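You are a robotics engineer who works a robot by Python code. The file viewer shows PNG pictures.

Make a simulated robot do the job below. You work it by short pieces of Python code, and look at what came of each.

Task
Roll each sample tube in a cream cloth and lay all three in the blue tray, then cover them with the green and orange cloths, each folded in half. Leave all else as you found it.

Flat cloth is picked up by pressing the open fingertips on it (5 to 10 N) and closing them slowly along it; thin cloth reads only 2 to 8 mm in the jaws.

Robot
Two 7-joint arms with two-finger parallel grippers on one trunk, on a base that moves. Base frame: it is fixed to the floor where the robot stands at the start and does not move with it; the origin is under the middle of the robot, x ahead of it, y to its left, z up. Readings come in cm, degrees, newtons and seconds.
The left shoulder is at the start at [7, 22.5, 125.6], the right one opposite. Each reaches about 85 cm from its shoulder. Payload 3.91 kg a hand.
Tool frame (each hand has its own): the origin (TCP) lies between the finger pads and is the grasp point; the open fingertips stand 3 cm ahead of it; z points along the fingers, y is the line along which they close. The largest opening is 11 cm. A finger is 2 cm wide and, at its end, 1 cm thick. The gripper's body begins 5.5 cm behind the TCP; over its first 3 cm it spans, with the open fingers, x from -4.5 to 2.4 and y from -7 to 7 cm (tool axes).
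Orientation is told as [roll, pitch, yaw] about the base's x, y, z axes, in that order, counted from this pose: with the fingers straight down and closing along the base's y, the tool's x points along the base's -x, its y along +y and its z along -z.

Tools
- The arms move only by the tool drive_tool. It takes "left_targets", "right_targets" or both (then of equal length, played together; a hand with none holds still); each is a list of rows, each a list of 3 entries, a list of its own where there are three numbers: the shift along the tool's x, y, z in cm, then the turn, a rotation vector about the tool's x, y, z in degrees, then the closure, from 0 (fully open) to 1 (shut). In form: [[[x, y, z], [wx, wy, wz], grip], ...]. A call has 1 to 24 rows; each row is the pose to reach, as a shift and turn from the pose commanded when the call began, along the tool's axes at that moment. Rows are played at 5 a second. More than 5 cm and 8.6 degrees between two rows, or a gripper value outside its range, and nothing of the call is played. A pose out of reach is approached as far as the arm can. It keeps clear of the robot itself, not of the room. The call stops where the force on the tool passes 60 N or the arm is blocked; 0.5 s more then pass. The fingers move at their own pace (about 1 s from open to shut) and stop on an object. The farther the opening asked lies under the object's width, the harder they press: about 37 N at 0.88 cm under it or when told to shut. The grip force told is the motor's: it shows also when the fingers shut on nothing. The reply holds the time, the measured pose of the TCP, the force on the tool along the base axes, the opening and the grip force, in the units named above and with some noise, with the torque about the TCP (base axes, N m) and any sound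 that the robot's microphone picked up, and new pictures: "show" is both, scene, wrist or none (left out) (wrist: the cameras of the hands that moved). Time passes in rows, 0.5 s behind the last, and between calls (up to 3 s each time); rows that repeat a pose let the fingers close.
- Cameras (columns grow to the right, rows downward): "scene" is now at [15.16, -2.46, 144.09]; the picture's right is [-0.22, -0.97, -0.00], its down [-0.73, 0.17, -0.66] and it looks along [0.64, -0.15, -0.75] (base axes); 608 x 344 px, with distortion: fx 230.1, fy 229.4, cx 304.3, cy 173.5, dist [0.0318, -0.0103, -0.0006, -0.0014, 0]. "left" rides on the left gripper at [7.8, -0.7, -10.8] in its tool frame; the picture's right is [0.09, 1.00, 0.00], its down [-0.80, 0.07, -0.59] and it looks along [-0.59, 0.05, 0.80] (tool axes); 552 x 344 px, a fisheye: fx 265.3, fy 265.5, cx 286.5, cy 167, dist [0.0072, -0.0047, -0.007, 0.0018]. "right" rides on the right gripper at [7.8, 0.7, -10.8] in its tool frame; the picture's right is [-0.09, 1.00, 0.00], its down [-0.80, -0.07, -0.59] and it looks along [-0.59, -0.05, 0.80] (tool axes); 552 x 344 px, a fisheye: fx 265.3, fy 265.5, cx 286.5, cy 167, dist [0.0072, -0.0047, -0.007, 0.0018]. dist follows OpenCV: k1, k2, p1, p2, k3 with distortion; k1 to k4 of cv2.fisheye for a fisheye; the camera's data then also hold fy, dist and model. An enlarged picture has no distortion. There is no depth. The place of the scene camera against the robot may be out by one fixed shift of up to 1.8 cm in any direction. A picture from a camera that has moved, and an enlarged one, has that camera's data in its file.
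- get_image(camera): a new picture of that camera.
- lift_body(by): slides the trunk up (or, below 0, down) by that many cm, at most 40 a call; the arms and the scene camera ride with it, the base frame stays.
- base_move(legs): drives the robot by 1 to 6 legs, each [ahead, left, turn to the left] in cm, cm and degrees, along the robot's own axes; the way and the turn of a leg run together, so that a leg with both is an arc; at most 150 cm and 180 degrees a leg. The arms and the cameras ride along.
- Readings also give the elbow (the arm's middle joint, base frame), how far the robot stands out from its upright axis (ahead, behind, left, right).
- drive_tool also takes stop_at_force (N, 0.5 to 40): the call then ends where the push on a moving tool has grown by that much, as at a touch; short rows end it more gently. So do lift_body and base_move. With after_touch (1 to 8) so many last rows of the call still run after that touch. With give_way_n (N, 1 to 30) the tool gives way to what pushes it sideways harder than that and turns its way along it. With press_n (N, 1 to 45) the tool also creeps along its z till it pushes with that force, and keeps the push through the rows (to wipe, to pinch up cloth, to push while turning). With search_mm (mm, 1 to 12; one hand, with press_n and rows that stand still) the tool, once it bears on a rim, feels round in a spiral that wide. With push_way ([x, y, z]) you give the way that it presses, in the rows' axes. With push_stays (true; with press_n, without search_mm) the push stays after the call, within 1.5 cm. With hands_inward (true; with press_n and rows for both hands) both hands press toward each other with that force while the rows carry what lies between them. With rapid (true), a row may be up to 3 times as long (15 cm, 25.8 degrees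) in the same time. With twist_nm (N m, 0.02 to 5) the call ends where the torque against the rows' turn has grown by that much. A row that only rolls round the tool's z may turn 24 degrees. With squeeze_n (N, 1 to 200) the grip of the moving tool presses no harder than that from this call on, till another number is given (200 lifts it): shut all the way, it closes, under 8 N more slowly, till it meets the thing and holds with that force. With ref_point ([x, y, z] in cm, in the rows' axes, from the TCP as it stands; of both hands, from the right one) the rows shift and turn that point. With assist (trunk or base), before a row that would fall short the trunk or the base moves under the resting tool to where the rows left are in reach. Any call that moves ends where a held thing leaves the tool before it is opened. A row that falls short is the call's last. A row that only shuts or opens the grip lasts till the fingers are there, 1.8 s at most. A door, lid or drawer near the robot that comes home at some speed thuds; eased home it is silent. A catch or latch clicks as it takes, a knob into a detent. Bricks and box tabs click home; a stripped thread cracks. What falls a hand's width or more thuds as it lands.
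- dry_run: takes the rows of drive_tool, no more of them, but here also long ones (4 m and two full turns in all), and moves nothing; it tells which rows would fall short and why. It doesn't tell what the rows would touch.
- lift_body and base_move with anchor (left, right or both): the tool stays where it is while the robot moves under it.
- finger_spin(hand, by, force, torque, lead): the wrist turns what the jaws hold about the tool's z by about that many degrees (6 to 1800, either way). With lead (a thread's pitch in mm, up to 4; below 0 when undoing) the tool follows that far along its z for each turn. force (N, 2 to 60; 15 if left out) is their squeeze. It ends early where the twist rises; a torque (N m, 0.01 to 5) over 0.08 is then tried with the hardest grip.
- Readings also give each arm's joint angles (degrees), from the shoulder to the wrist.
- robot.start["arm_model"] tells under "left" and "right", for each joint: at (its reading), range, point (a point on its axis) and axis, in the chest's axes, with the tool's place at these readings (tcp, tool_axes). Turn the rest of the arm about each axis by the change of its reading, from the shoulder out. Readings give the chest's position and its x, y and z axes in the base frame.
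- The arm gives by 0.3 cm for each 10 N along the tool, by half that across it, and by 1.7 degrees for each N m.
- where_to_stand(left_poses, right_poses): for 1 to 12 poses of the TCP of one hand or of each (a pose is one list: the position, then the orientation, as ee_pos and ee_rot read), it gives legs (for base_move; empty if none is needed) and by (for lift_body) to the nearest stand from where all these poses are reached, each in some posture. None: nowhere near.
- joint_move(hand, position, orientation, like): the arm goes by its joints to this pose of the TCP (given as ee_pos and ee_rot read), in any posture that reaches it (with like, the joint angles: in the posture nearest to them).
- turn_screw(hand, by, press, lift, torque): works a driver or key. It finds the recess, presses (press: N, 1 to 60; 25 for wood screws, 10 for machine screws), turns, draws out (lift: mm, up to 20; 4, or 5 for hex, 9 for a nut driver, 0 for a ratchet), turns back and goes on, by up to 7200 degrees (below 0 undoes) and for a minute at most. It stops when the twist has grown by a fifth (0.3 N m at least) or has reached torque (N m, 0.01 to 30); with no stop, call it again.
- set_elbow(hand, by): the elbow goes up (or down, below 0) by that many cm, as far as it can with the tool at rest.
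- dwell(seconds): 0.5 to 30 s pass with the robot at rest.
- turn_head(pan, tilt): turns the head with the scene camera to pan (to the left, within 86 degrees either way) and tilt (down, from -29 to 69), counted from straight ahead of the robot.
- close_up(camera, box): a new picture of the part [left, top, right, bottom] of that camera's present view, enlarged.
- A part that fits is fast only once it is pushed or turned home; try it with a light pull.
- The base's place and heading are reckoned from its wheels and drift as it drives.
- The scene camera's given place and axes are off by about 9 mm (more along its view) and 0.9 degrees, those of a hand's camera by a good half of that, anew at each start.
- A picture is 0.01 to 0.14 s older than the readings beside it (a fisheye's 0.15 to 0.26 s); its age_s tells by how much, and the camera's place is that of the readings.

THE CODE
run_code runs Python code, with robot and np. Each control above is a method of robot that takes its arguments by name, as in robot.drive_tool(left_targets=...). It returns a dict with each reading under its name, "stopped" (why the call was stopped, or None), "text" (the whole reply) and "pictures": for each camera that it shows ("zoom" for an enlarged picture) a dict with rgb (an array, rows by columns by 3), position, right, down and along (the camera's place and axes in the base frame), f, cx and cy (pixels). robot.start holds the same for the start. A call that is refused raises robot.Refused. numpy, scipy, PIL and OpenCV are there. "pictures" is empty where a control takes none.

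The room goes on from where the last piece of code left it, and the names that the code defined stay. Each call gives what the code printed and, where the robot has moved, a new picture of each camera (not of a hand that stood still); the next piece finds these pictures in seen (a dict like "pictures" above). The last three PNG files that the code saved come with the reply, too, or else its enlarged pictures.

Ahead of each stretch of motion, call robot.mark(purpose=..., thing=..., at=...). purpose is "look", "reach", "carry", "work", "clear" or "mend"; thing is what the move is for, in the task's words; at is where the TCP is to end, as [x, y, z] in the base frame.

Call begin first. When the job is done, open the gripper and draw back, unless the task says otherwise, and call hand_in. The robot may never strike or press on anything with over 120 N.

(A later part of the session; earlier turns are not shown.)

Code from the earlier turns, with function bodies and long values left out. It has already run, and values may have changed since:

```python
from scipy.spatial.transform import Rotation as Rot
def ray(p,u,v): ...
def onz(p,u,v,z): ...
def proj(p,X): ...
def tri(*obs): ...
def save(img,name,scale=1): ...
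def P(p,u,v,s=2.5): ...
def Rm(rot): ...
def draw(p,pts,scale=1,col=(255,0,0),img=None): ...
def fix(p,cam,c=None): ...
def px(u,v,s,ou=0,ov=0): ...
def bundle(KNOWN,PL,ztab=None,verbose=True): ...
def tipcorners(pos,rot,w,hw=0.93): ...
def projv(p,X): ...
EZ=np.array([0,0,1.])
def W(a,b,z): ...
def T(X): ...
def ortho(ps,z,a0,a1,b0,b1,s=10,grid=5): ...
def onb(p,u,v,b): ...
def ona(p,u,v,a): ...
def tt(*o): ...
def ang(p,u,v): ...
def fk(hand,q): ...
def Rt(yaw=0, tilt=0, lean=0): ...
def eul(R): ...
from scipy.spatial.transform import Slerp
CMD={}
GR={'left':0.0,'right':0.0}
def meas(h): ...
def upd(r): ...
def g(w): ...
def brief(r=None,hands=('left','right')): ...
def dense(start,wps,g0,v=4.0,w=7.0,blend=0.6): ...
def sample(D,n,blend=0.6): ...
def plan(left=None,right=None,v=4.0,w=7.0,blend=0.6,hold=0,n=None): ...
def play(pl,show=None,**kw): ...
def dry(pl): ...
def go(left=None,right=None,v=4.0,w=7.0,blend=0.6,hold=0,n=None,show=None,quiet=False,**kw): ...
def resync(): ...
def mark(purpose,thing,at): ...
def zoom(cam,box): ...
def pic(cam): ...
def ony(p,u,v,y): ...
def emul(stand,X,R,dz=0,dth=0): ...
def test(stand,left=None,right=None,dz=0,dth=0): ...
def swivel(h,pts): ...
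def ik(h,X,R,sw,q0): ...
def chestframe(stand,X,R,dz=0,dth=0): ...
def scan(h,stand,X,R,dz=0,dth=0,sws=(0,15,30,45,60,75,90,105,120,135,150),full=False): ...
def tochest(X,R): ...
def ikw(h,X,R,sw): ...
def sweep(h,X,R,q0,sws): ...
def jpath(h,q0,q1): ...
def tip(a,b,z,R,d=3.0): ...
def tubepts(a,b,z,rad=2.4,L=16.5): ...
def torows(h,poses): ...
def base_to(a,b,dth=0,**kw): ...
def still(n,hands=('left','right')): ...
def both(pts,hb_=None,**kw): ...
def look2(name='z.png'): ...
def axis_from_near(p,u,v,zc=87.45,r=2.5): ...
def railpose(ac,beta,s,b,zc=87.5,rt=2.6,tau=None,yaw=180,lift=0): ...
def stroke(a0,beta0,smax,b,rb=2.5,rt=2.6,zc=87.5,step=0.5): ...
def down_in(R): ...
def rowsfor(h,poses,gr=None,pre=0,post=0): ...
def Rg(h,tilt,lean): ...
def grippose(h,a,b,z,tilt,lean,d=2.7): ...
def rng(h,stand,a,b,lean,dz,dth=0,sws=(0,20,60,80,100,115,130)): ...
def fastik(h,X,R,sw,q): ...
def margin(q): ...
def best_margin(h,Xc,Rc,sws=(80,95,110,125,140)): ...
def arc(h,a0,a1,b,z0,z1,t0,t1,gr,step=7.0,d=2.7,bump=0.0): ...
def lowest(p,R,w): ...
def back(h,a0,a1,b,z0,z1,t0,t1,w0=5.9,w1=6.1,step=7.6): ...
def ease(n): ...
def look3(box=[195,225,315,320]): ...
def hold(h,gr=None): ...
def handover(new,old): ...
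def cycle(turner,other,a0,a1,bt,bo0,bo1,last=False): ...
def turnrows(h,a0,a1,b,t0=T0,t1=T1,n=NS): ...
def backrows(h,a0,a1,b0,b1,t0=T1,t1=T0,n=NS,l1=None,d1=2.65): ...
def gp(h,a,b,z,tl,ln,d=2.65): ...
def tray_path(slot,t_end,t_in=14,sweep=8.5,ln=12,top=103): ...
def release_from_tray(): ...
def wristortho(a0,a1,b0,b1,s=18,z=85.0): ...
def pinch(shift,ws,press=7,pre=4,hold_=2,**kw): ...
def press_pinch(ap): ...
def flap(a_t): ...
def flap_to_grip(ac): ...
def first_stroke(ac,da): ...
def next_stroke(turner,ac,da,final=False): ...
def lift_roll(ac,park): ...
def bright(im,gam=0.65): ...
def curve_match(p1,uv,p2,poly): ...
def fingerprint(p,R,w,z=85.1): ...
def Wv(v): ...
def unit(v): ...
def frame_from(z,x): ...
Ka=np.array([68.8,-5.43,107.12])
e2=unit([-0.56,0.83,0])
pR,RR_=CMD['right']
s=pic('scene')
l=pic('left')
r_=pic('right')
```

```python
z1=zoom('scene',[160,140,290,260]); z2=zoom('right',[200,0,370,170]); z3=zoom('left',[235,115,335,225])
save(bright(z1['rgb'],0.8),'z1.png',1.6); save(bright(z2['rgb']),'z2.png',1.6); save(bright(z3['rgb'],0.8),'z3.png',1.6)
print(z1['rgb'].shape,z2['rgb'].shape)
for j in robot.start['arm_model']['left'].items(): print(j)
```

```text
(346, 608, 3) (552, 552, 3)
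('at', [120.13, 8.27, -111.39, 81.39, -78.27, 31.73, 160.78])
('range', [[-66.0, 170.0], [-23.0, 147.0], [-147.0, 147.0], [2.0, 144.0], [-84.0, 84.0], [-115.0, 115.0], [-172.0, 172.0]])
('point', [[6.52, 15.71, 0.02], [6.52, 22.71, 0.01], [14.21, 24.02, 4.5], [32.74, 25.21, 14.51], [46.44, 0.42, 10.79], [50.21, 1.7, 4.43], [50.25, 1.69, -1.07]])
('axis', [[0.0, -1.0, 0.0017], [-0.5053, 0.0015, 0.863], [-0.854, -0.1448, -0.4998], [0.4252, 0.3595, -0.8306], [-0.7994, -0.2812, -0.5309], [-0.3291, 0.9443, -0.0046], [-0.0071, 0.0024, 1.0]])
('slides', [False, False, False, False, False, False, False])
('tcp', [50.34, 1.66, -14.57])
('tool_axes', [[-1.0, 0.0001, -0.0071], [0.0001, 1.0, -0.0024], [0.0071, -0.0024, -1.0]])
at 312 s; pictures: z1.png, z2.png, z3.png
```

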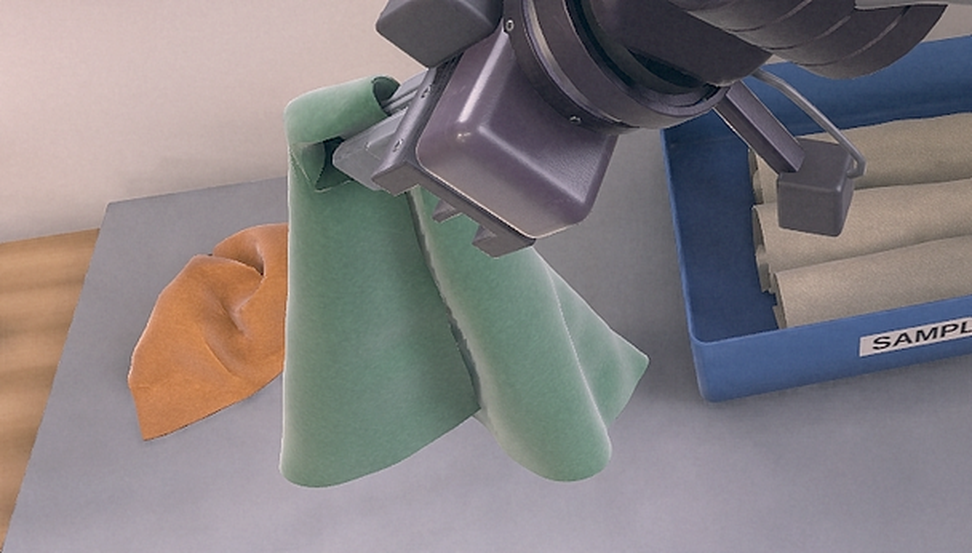

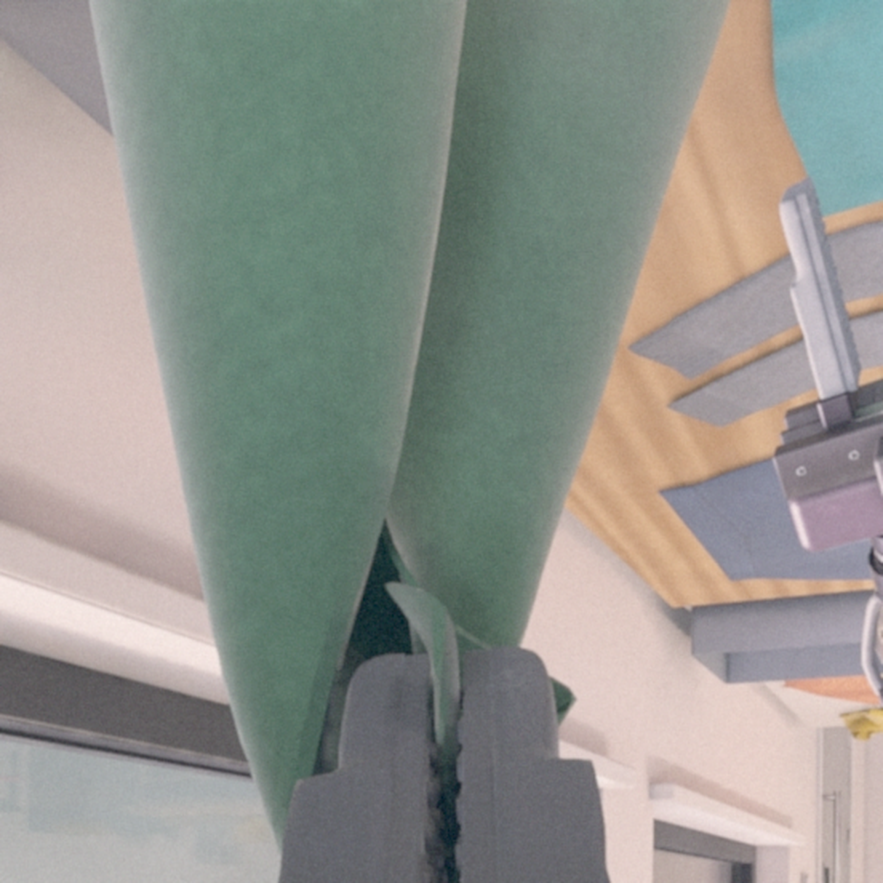

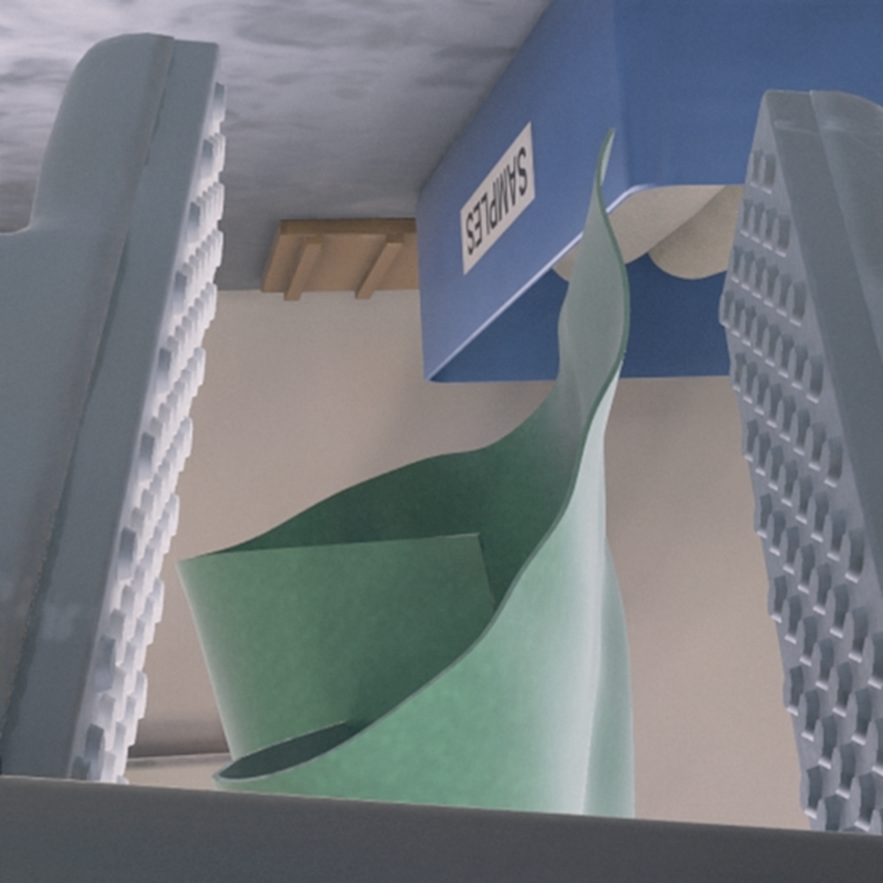

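```python
def dirv(az,el): return Wv([np.cos(np.radians(el))*np.cos(np.radians(az)),np.cos(np.radians(el))*np.sin(np.radians(az)),np.sin(np.radians(el))])
pR,RR0=CMD['right']; e2=np.array(e2); Ka=np.array(Ka)
def chain(dz,el,pF=48,azF=-110):
    zt=Wv(-e2*np.cos(np.radians(el))+np.array([0,0,np.sin(np.radians(el))])); RG=frame_from(zt,-EZ)
    tipG=Wv(Ka+2.4*e2+np.array([0,0,2.6+dz])); PG=tipG-3*RG[:,2]
    RV=frame_from(Wv([0.4,-0.9,-0.1]),-EZ)
    RF=frame_from(dirv(azF,-pF),dirv(azF-90,0))
    RM=frame_from(dirv(-95,5),dirv(-185,-35))
    RS=frame_from(dirv(-100,-20),dirv(-190,0))
    RRF=Rt(55,0,25)
    L=[(W(62,18,110),RV,g(3)),(PG-RG[:,2]*8,RG,g(3)),(PG,RG,g(3)),(tip(64,7,122,RM),RM,1),(tip(74,12,120,RS),RS,1),(tip(78,12,114,RS),RS,1),(tip(64,12,96,RF),RF,1),(tip(52,12,86.5,RF),RF,1)]
    Rr=[(pR+EZ*dz/2,RR0,1),(pR+EZ*dz,RR0,1),(pR+EZ*dz,RR0,1),(tip(70,-8,132,RR0),RR0,1),(tip(74,-9,120,RRF),RRF,1),(tip(78,-9,114,RRF),RRF,1),(tip(64,-9,96,RRF),RRF,1),(tip(52,-9,86,RRF),RRF,1)]
    return L,Rr
for dz,el in ((14,55),(18,55),(18,62)):
    L,Rr=chain(dz,el)
    def sub(h,wp):
        out=[];prev=CMD[h]
        for p,R,gr in wp:
            sl=Slerp([0,1],Rot.from_matrix([prev[1],R]))
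            for f in (1/3,2/3,1): out.append((prev[0]+(p-prev[0])*f,sl(f).as_matrix(),gr))
            prev=(p,R)
        return out
    print(dz,el); d=dry({'left':sub('left',L),'right':sub('right',Rr)})
```

```text
14 55
dry(24 rows): every row is in reach
18 55
dry(24 rows): every row is in reach
18 62
dry(24 rows): every row is in reach
at 312 s; pictures: scene
```

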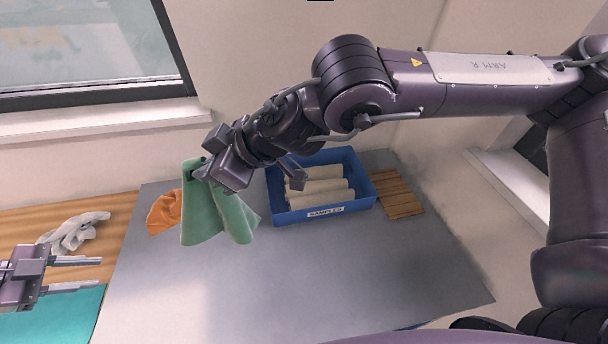

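```python
dz,el=15,56
L,Rr=chain(dz,el); RG=L[1][1]; PG=L[2][0]
mark('reach','green cloth',PG)
pl=plan(left=[L[0],L[1]],right=[(pR+EZ*dz,RR0,1)],v=3.0,w=6.0,blend=1.5)
pl['right']=plan(right=[(pR+EZ*dz,RR0,1)],n=len(pl['left'])-5,hold=5)['right']
d=dry(pl)
if 'every row' in d['text']:
    r=play(pl); brief(r)
s=pic('scene'); l=pic('left')
save(s['rgb'],'s.png',2); save(bright(l['rgb'],0.8),'l.png',2)
```

```text
dry(20 rows): every row is in reach
t 316.0 stopped: None
  left T [ 64.04   1.64 115.57] rot [-180.0, -33.9, 117.1] F [-0.42  0.15  2.1 ] w 3.0 gf 0.0 elb [ 34.96  25.22 113.7 ] q [2.5, 40.2, -57.3, 90.7, 82.1, 67.3, 88.8]
  right T [ 68.02  -8.17 143.56] rot [-7.7, -52.2, 67.4] F [-0.19 -0.12  0.4 ] w 0.26 gf 26.5 elb [ 54.7 -54.2 150.3] q [119.1, 36.7, -76.0, 116.8, -56.5, 11.6, 119.1]
  > left joints allow a turn about the tool's z of: [260.0, -180.0]
  > right joints allow a turn about the tool's z of: [60.0, -310.0]
at 317 s; pictures: scene, right, left, s.png, l.png
```

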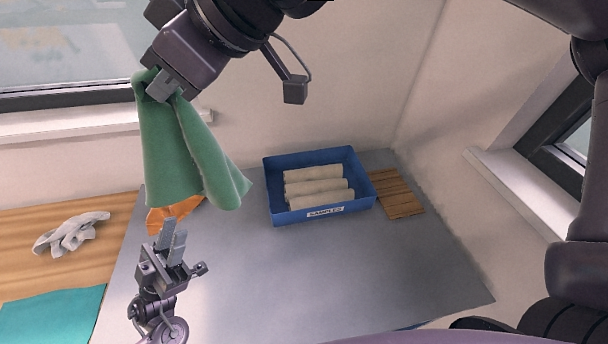

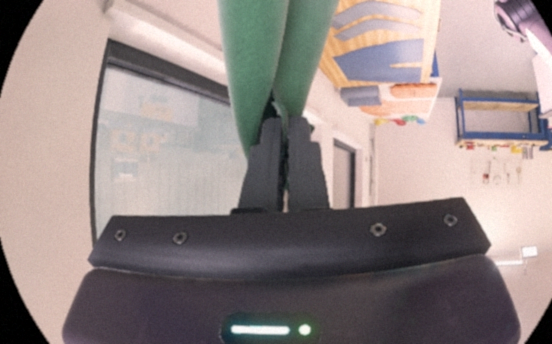

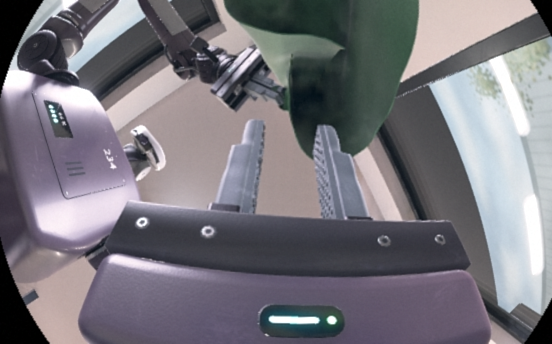

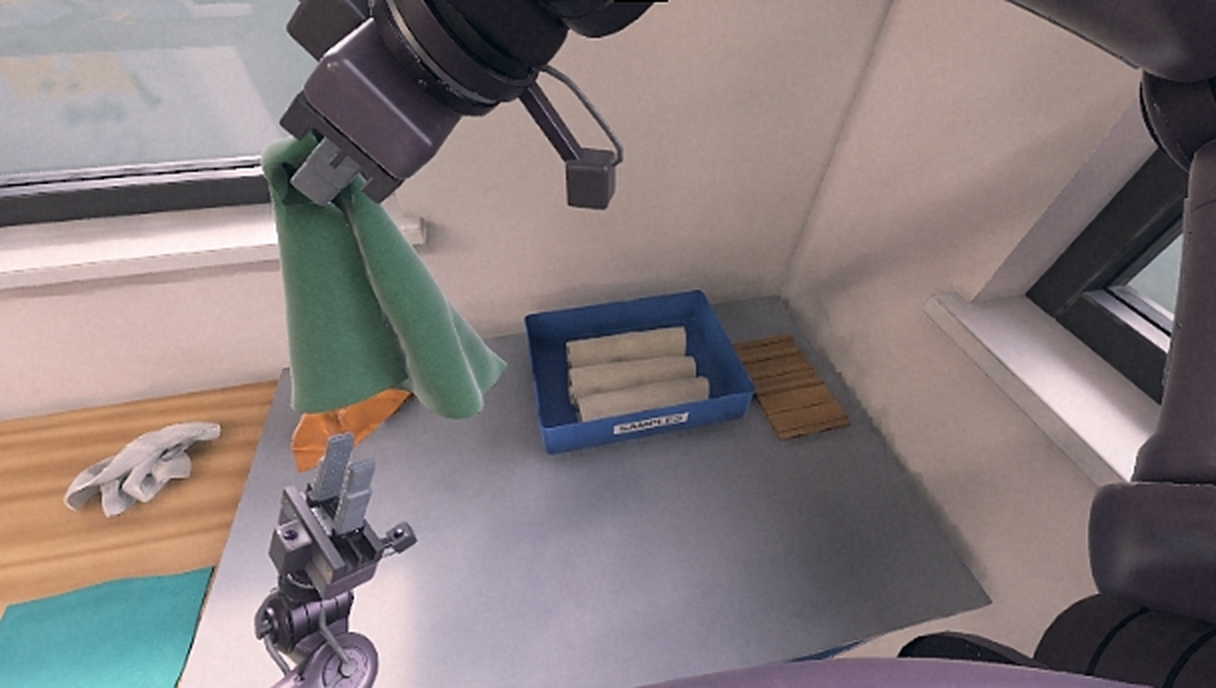

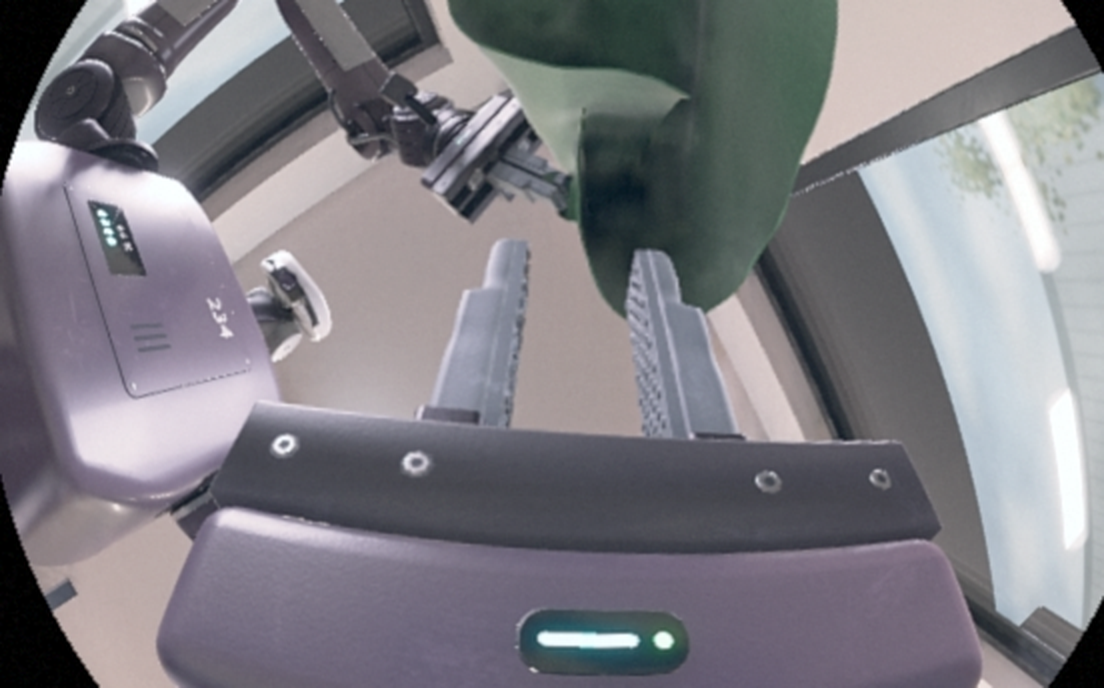

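```python
zl=zoom('left',[250,20,370,170]); zs=zoom('scene',[135,150,235,230])
print(zl['rgb'].shape,zs['rgb'].shape)
Kp=Wv(Ka+[0,0,dz])
pts=[Kp]+[Wv(np.array(q)+[0,0,dz]) for q in [(67.7,-3.9,107.9),(66.7,-2.5,108),(66,-0.7,108),(65.9,2,107.6)]]
save(draw(zl,pts,img=np.ascontiguousarray(bright(zl['rgb'],0.6))),'z1.png',2); save(draw(zs,pts),'z2.png',2)
```

```text
(552, 552, 3) (346, 608, 3)
at 317 s; pictures: z1.png, z2.png
```

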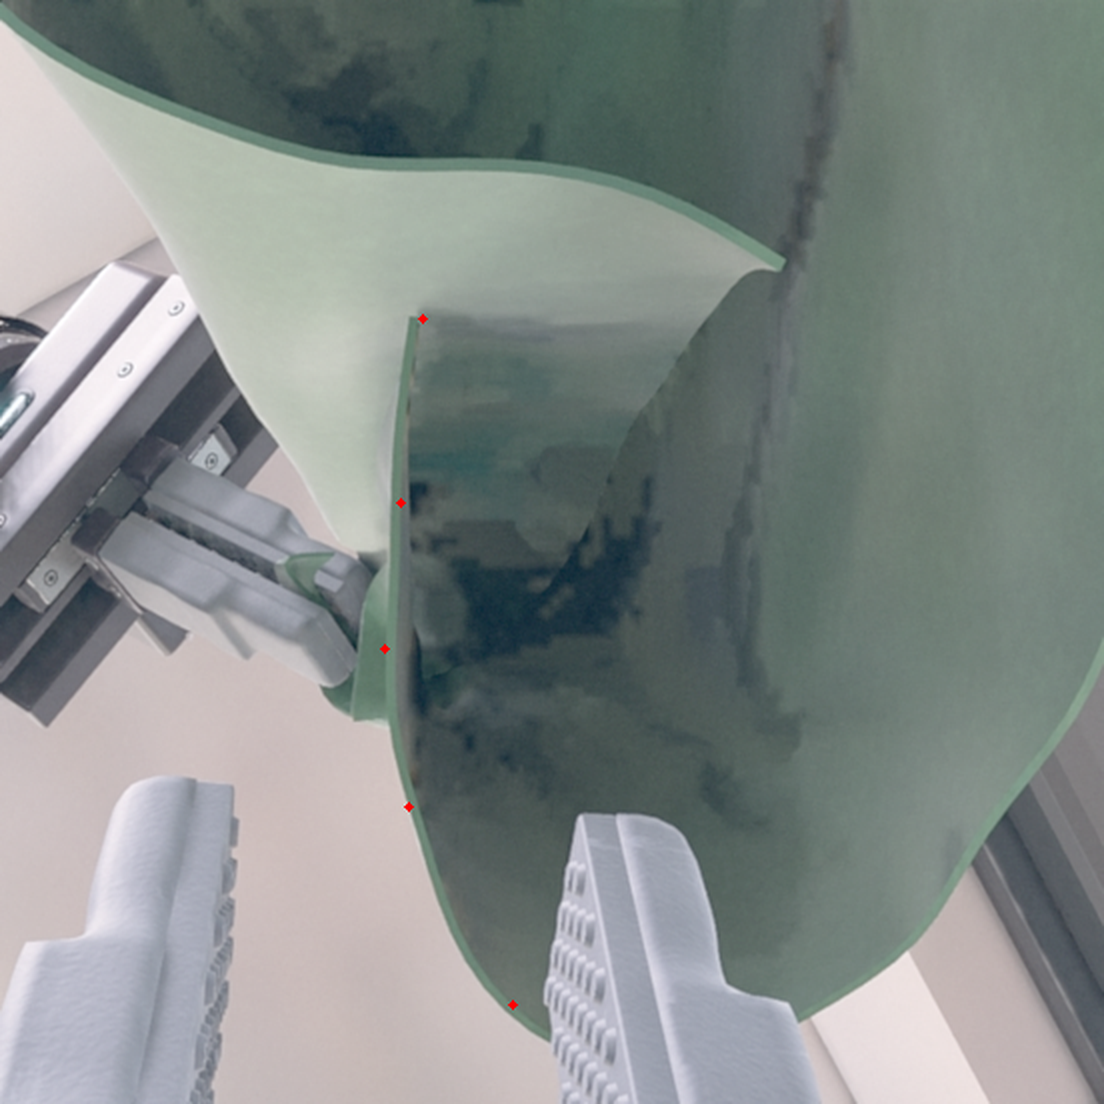

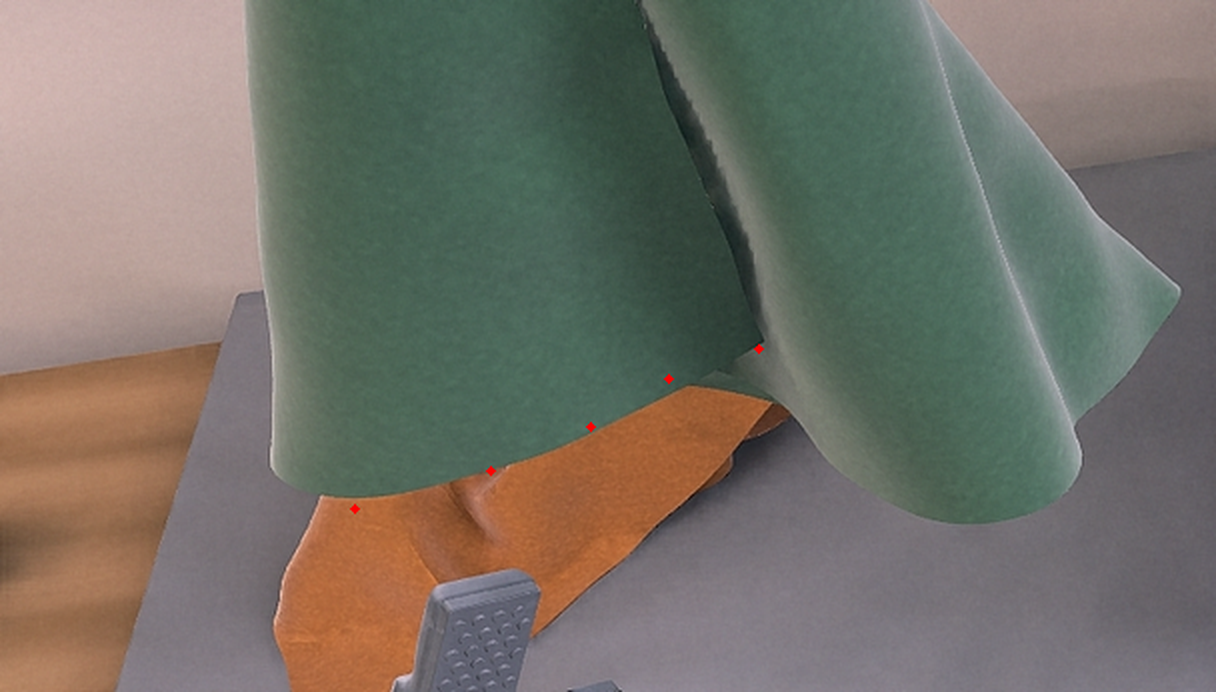

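```python
PG2=PG+RG[:,2]*0.3
go(left=[(PG2,RG,g(2.4))],v=1.8,hold=1)
l=pic('left'); s=zoom('scene',[125,140,245,240])
go(left=[(PG2,RG,1.0)],n=1,hold=3)
s2=zoom('scene',[125,140,245,240])
save(bright(l['rgb'],0.7),'l.png',2); save(s['rgb'],'s.png',1.5); save(s2['rgb'],'s2.png',1.5)
```

```text
t 318.5 stopped: None
  left T [ 66.66  -2.21 122.44] rot [-179.8, -33.8, 117.1] F [-3.46  0.29 -1.4 ] w 2.41 gf 0.1 elb [ 36.82  27.35 115.7 ] q [7.7, 45.6, -58.4, 105.4, 62.4, 57.2, 68.3]
  > left joints allow a turn about the tool's z of: [240.0, -170.0]
t 319.9 stopped: None
  left T [ 66.67  -2.21 122.46] rot [-179.8, -33.8, 117.1] F [-3.55  1.09 -1.7 ] w 0.18 gf 37.1 elb [ 36.82  27.35 115.7 ] q [7.7, 45.6, -58.3, 105.5, 62.3, 57.1, 68.3]
  > left joints allow a turn about the tool's z of: [240.0, -170.0]
at 320 s; pictures: scene, left, l.png, s.png, s2.png
```

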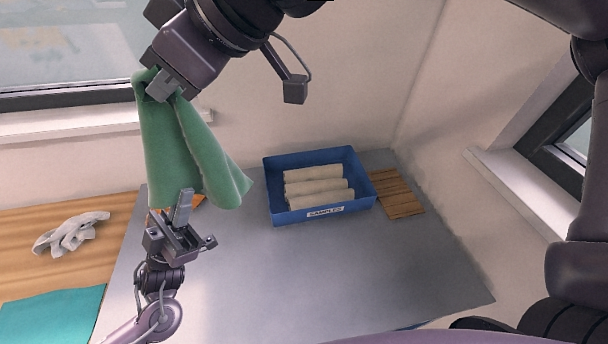

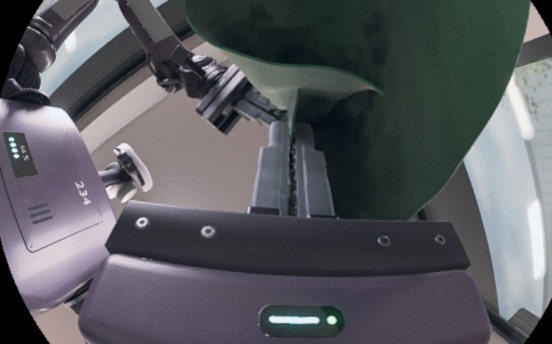

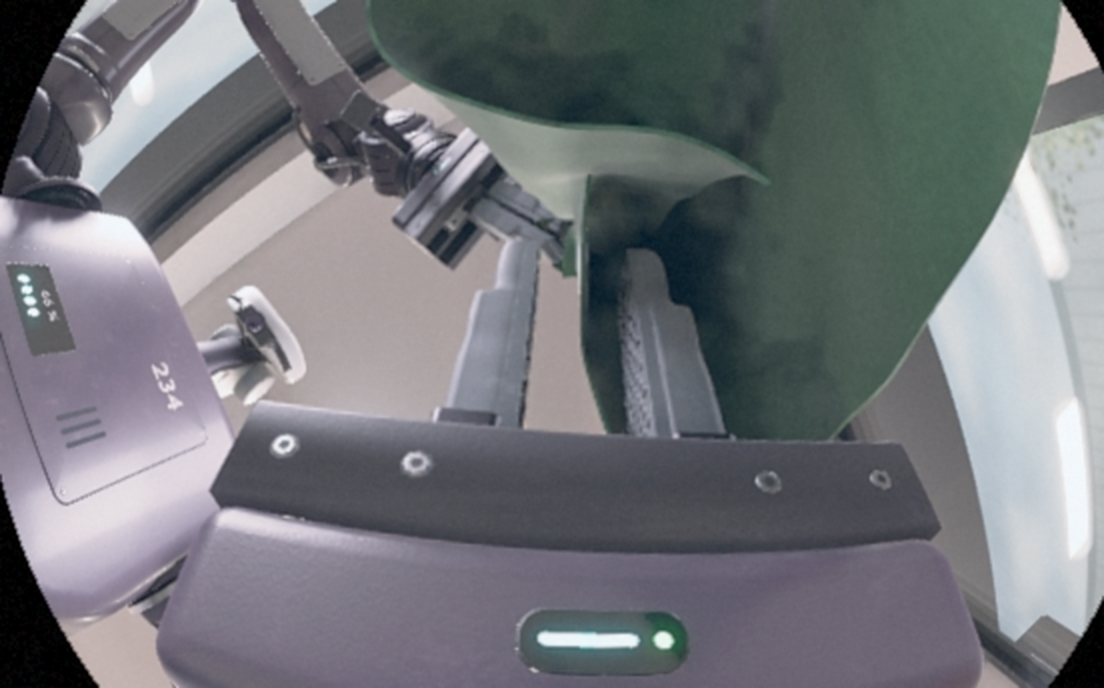

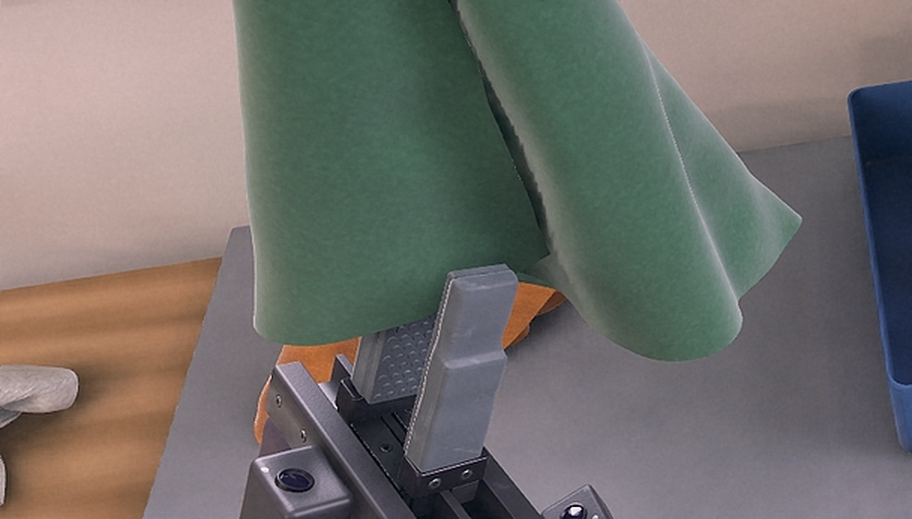

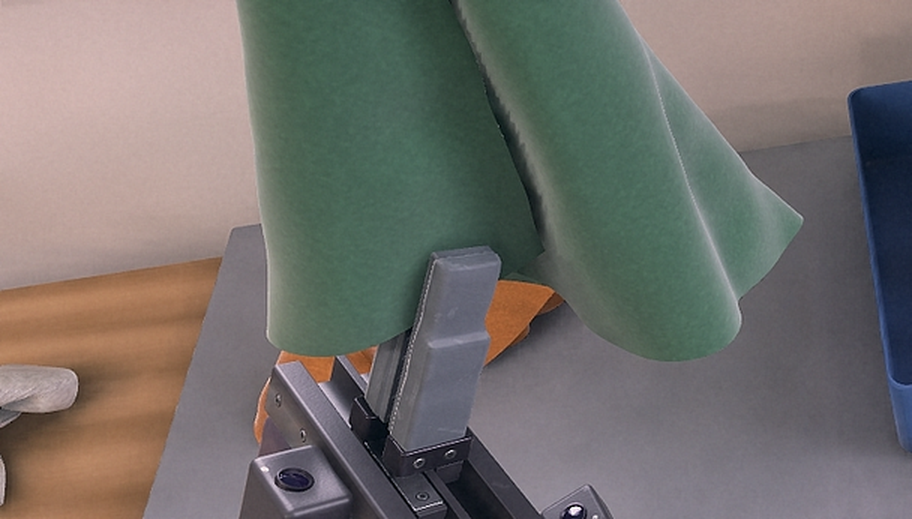

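```python
RM=frame_from(dirv(-90,15),dirv(-180,-45))
RS=frame_from(dirv(-100,-15),dirv(-190,-5))
RRM=Rt(72,10,40); RRS=Rt(55,0,15)
Lw=[(tip(64.5,5.5,124,RM),RM,1),(tip(73,11,121,RS),RS,1)]
Rw=[(tip(70,-7.5,133.5,RRM),RRM,1),(tip(73,-8.5,121,RRS),RRS,1)]
def sync(Lw,Rw,ns,blend=1.2):
    """both hands through their waypoints at the same rows; ns rows per leg"""
    out={}
    for h,wp in (('left',Lw),('right',Rw)):
        if not wp: continue
        t=np.concatenate([[0],np.cumsum(ns)]).astype(float)
        P=np.array([CMD[h][0]]+[w[0] for w in wp]); Q=Rot.from_matrix([CMD[h][1]]+[w[1] for w in wp]); G=np.array([GR[h]]+[w[2] for w in wp],float)
        out[h]=sample((t,P,Q,G),int(round(t[-1]))+2,blend)
    return out
def steps(pl):
    for h in pl:
        seq=[CMD[h]]+pl[h]
        print(h,'max step %.2f cm %.1f deg'%(max(np.linalg.norm(a[0]-b[0]) for a,b in zip(seq,seq[1:])),max(np.degrees(Rot.from_matrix(a[1].T@b[1]).magnitude()) for a,b in zip(seq,seq[1:]))),len(seq)-1)
def tipof(x): return T(x[0]+3*x[1][:,2])
pl=sync(Lw,Rw,[11,9]); steps(pl)
print([round(float(np.linalg.norm(tipof(a)-tipof(b))),1) for a,b in zip(pl['left'],pl['right'])])
d=dry(pl)
if 'every row' in d['text']:
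    mark('work','green cloth',Lw[-1][0]); r=play(pl); brief(r)
s=pic('scene'); save(s['rgb'],'s.png',2)
```

```text
left max step 1.17 cm 7.3 deg 22
right max step 1.36 cm 3.4 deg 22
[17.1, 16.7, 16.3, 15.9, 15.7, 15.6, 15.5, 15.6, 15.8, 16.1, 16.4, 16.6, 16.7, 16.6, 16.7, 16.9, 17.1, 17.6, 18.1, 18.7, 19.2, 19.5]
dry(22 rows): every row is in reach
t 324.9 stopped: None
  left T [ 73.6   14.07 121.77] rot [-75.2, -4.7, -18.1] F [-0.77 -0.29  1.3 ] w 0.18 gf 37.6 elb [ 47.82  33.09 139.81] q [101.1, 63.2, -113.5, 73.9, -75.7, 83.6, 87.6]
  right T [ 72.99  -9.3  123.67] rot [8.5, -12.3, 47.5] F [-0.6   0.83 -1.5 ] w 0.26 gf 27.4 elb [ 59.9  -42.91 149.9 ] q [115.2, 13.5, -99.9, 91.6, -69.2, 26.4, 118.8]
  > left joints allow a turn about the tool's z of: [320.0, -90.0]
  > right joints allow a turn about the tool's z of: [60.0, -320.0]
at 326 s; pictures: scene, right, left, s.png
```

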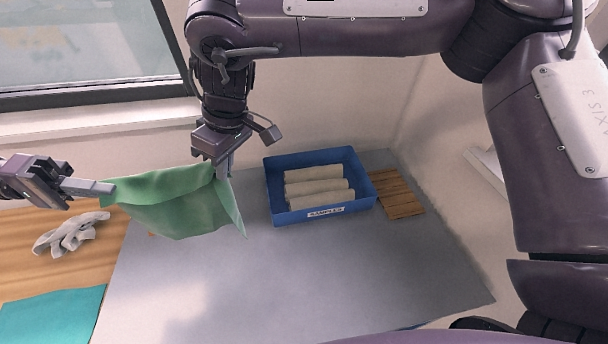

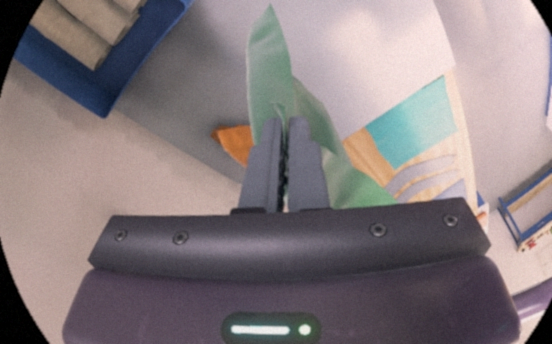

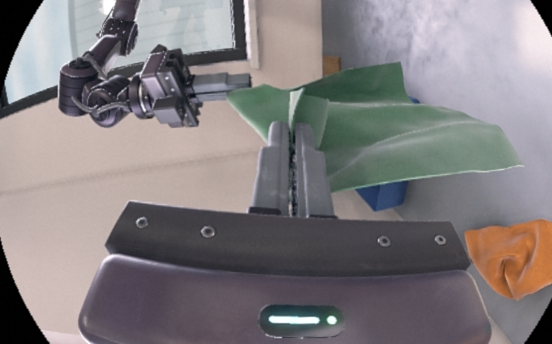

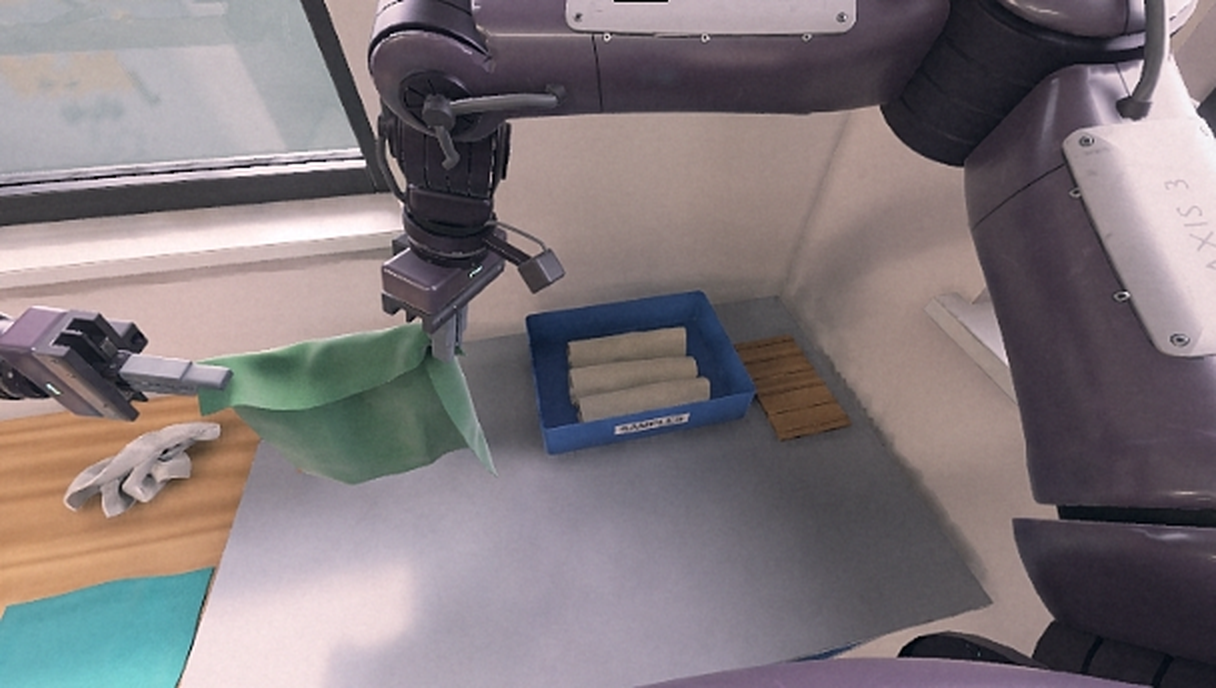

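```python
zs=zoom('scene',[90,145,260,250]); zl=zoom('left',[215,30,545,220]); zr=zoom('right',[200,0,410,215])
save(bright(zs['rgb'],0.8),'z1.png',2); save(bright(zl['rgb'],0.8),'z2.png',2); save(bright(zr['rgb'],0.8),'z3.png',1.6)
print(zs['rgb'].shape,zl['rgb'].shape,zr['rgb'].shape)
```

```text
(346, 608, 3) (552, 552, 3) (552, 552, 3)
at 326 s; pictures: z1.png, z2.png, z3.png
```

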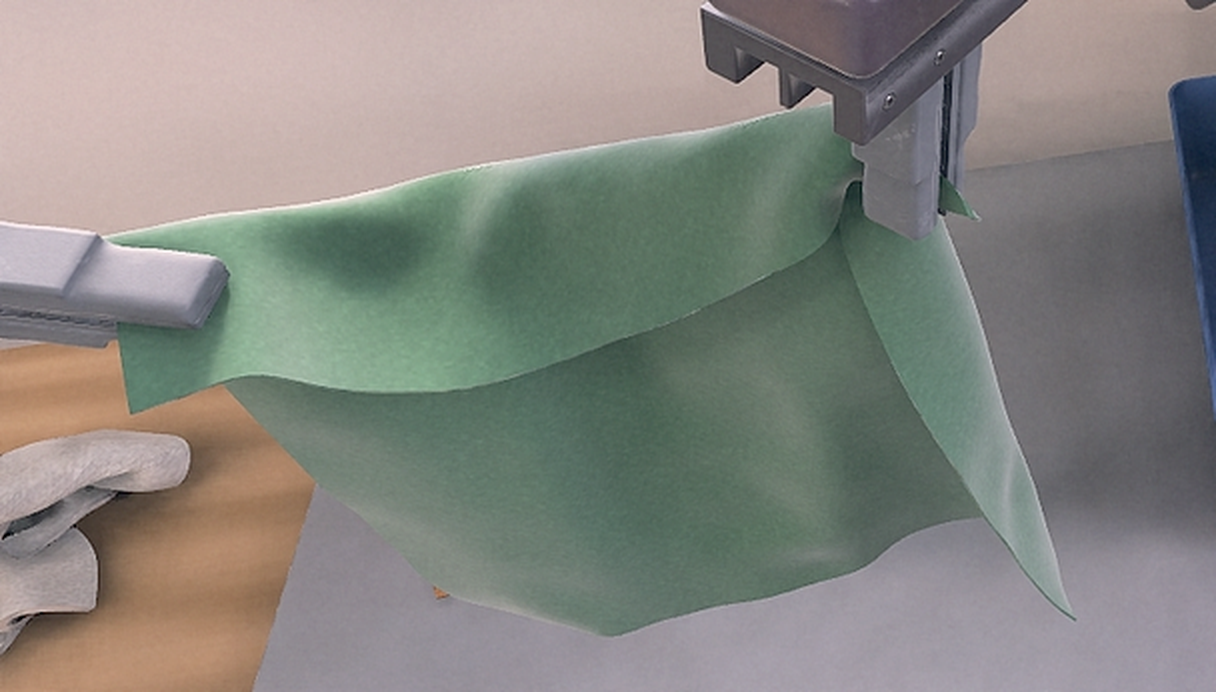

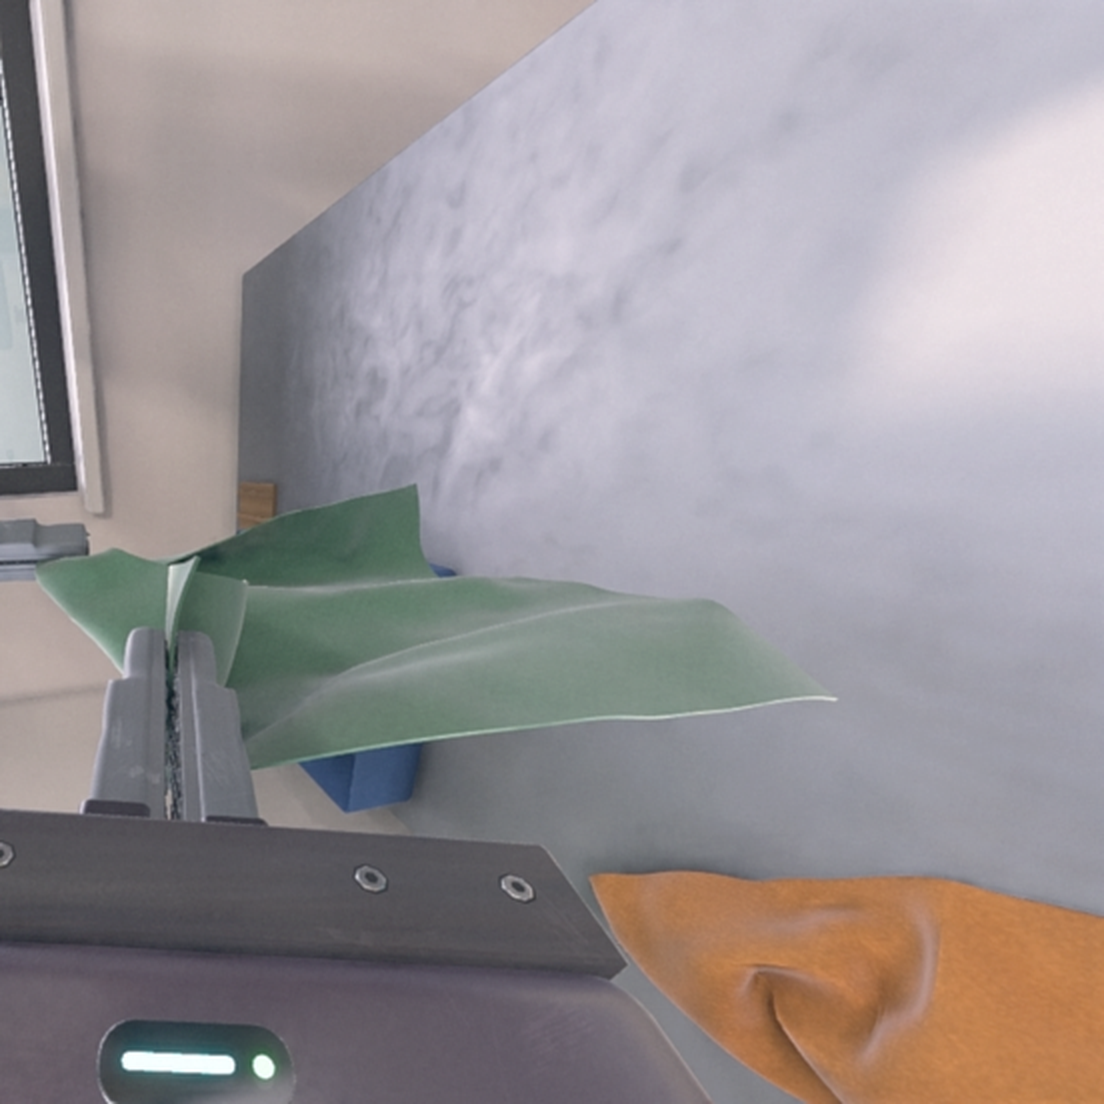

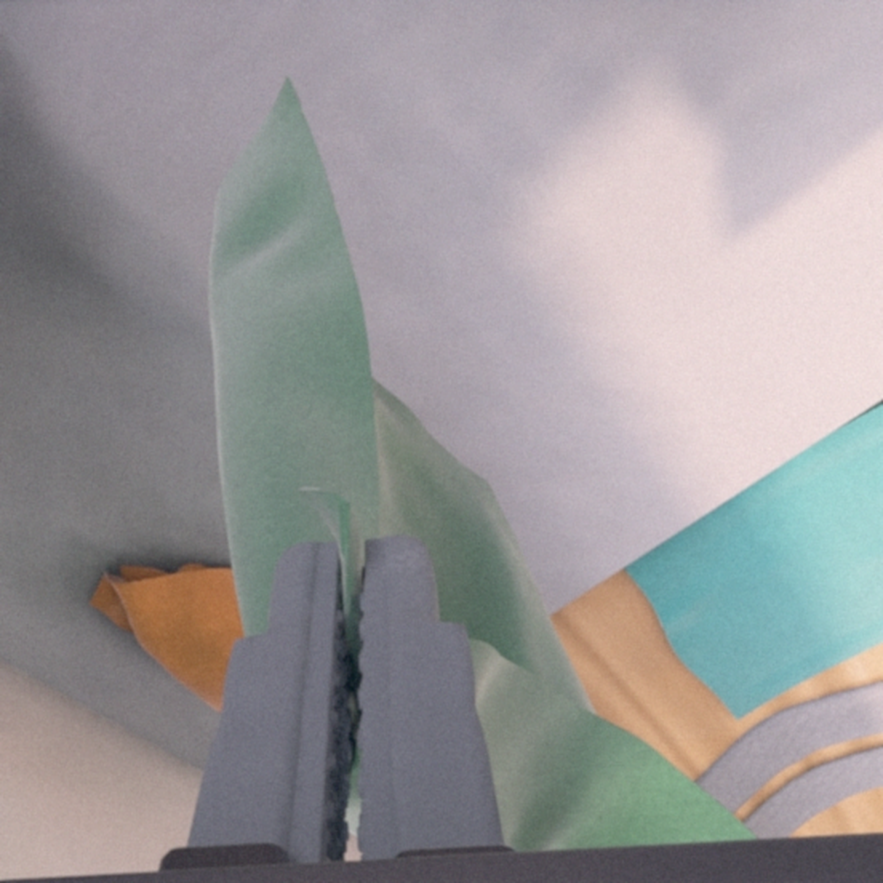

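```python
print('Kb',tt((zs,*px(1075,620,2)),(zl,*px(416,485,2)),(zr,*px(288,77,1.6))))
print('Kd',tt((zs,*px(432,586,2)),(zl,*px(835,699,2))))
print('Ka',tt((zs,*px(131,413,2)),(zl,*px(170,566,2))))
print('K1',tt((zs,*px(979,218,2)),(zr,*px(300,489,1.6))))
print('bump',tt((zs,*px(612,635,2)),(zl,*px(715,601,2))))
print(tipof(CMD['left']),tipof(CMD['right']))
```

```text
Kb (array([70.37, -9.33, 97.24]), [0.25, 0.11, 0.26])
Kd (array([75.78, 15.62, 99.48]), [0.06, 0.06])
Ka (array([ 69.91,  12.46, 120.96]), [0.32, 0.32])
K1 (array([ 72.73, -10.34, 120.  ]), [0.01, 0.01])
bump (array([74.06,  9.66, 96.33]), [0.14, 0.14])
[ 73.  11. 121.] [ 73.   -8.5 121. ]
at 326 s; pictures: none, as the robot has not moved
```

```python
polyL=[px(u,v,2) for u,v in [(835,699),(775,650),(715,601),(640,597),(580,584),(500,577),(435,577)]]
for u,v in [(500,612),(612,635),(690,608),(760,592),(870,565),(900,540),(950,520),(980,518)]:
    print((u,v),curve_match(zs,px(u,v,2),zl,polyL))
polyT=[px(u,v,2) for u,v in [(170,566),(197,558),(198,570),(246,580),(246,600),(238,650)]]
polyT2=[px(u,v,1.6) for u,v in [(470,640),(500,650),(530,670)]]
for u,v in [(260,376),(420,392),(530,375),(640,330),(740,290),(830,245)]:
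    print((u,v),curve_match(zs,px(u,v,2),zl,polyT))
```

```text
(500, 612) (array([73.78, 12.48, 99.98]), 0.0)
(612, 635) (array([74.06,  9.66, 96.33]), 0.28)
(690, 608) (array([74.71,  6.77, 95.99]), 0.03)
(760, 592) (array([74.77,  3.89, 96.09]), 0.02)
(870, 565) (array([75.28, -0.58, 95.79]), 0.01)
(900, 540) (array([75.34, -2.24, 97.33]), 0.04)
(950, 520) (array([75.73, -4.4 , 97.57]), 0.04)
(980, 518) (array([76.01, -5.52, 96.82]), 0.04)
(260, 376) (array([ 70.66,   9.72, 120.27]), 0.01)
(420, 392) (array([ 71.9 ,   7.28, 116.91]), 0.04)
(530, 375) (array([ 72.73,   4.67, 115.81]), 0.01)
(640, 330) (array([ 72.37,   0.64, 117.58]), 0.03)
(740, 290) (array([ 76.67,  -0.81, 113.73]), 0.02)
(830, 245) (array([ 78.8 ,  -3.55, 112.82]), 0.24)
at 326 s; pictures: none, as the robot has not moved
```

```python
RS2=frame_from(dirv(-98,-25),dirv(-188,-12)); RRS2=Rt(92,-15,-5)
Lw=[(tip(76,13.4,113,RS2),RS2,1)]; Rw=[(tip(76,-9,113,RRS2),RRS2,1)]
pl=sync(Lw,Rw,[9]); steps(pl); d=dry(pl)
if 'every row' in d['text']:
    mark('work','green cloth',Lw[-1][0]); r=play(pl); brief(r)
zs=zoom('scene',[100,150,270,255]); zl=zoom('left',[215,30,545,220]); zr=zoom('right',[200,0,410,215])
save(bright(zs['rgb'],0.8),'z1.png',2); save(bright(zl['rgb'],0.8),'z2.png',1.6); save(bright(zr['rgb'],0.8),'z3.png',1.6)
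```

```text
left max step 0.91 cm 1.3 deg 11
right max step 0.96 cm 4.6 deg 11
dry(11 rows): right hand would fall short: row 10, 11 (row 10: the arm would meet the robot's body; short by 0.4 cm and 2.0 degrees; no clear posture reaches the last pose from here; it does with the base 10.0 cm ahead and 0.0 to the left; it does with the tool turned by [-1.0, -15.0, 1.0] degrees about the base axes; with assist the robot looks for a place from which the rows are in reach)
at 326 s; pictures: scene, z1.png, z2.png, z3.png
```

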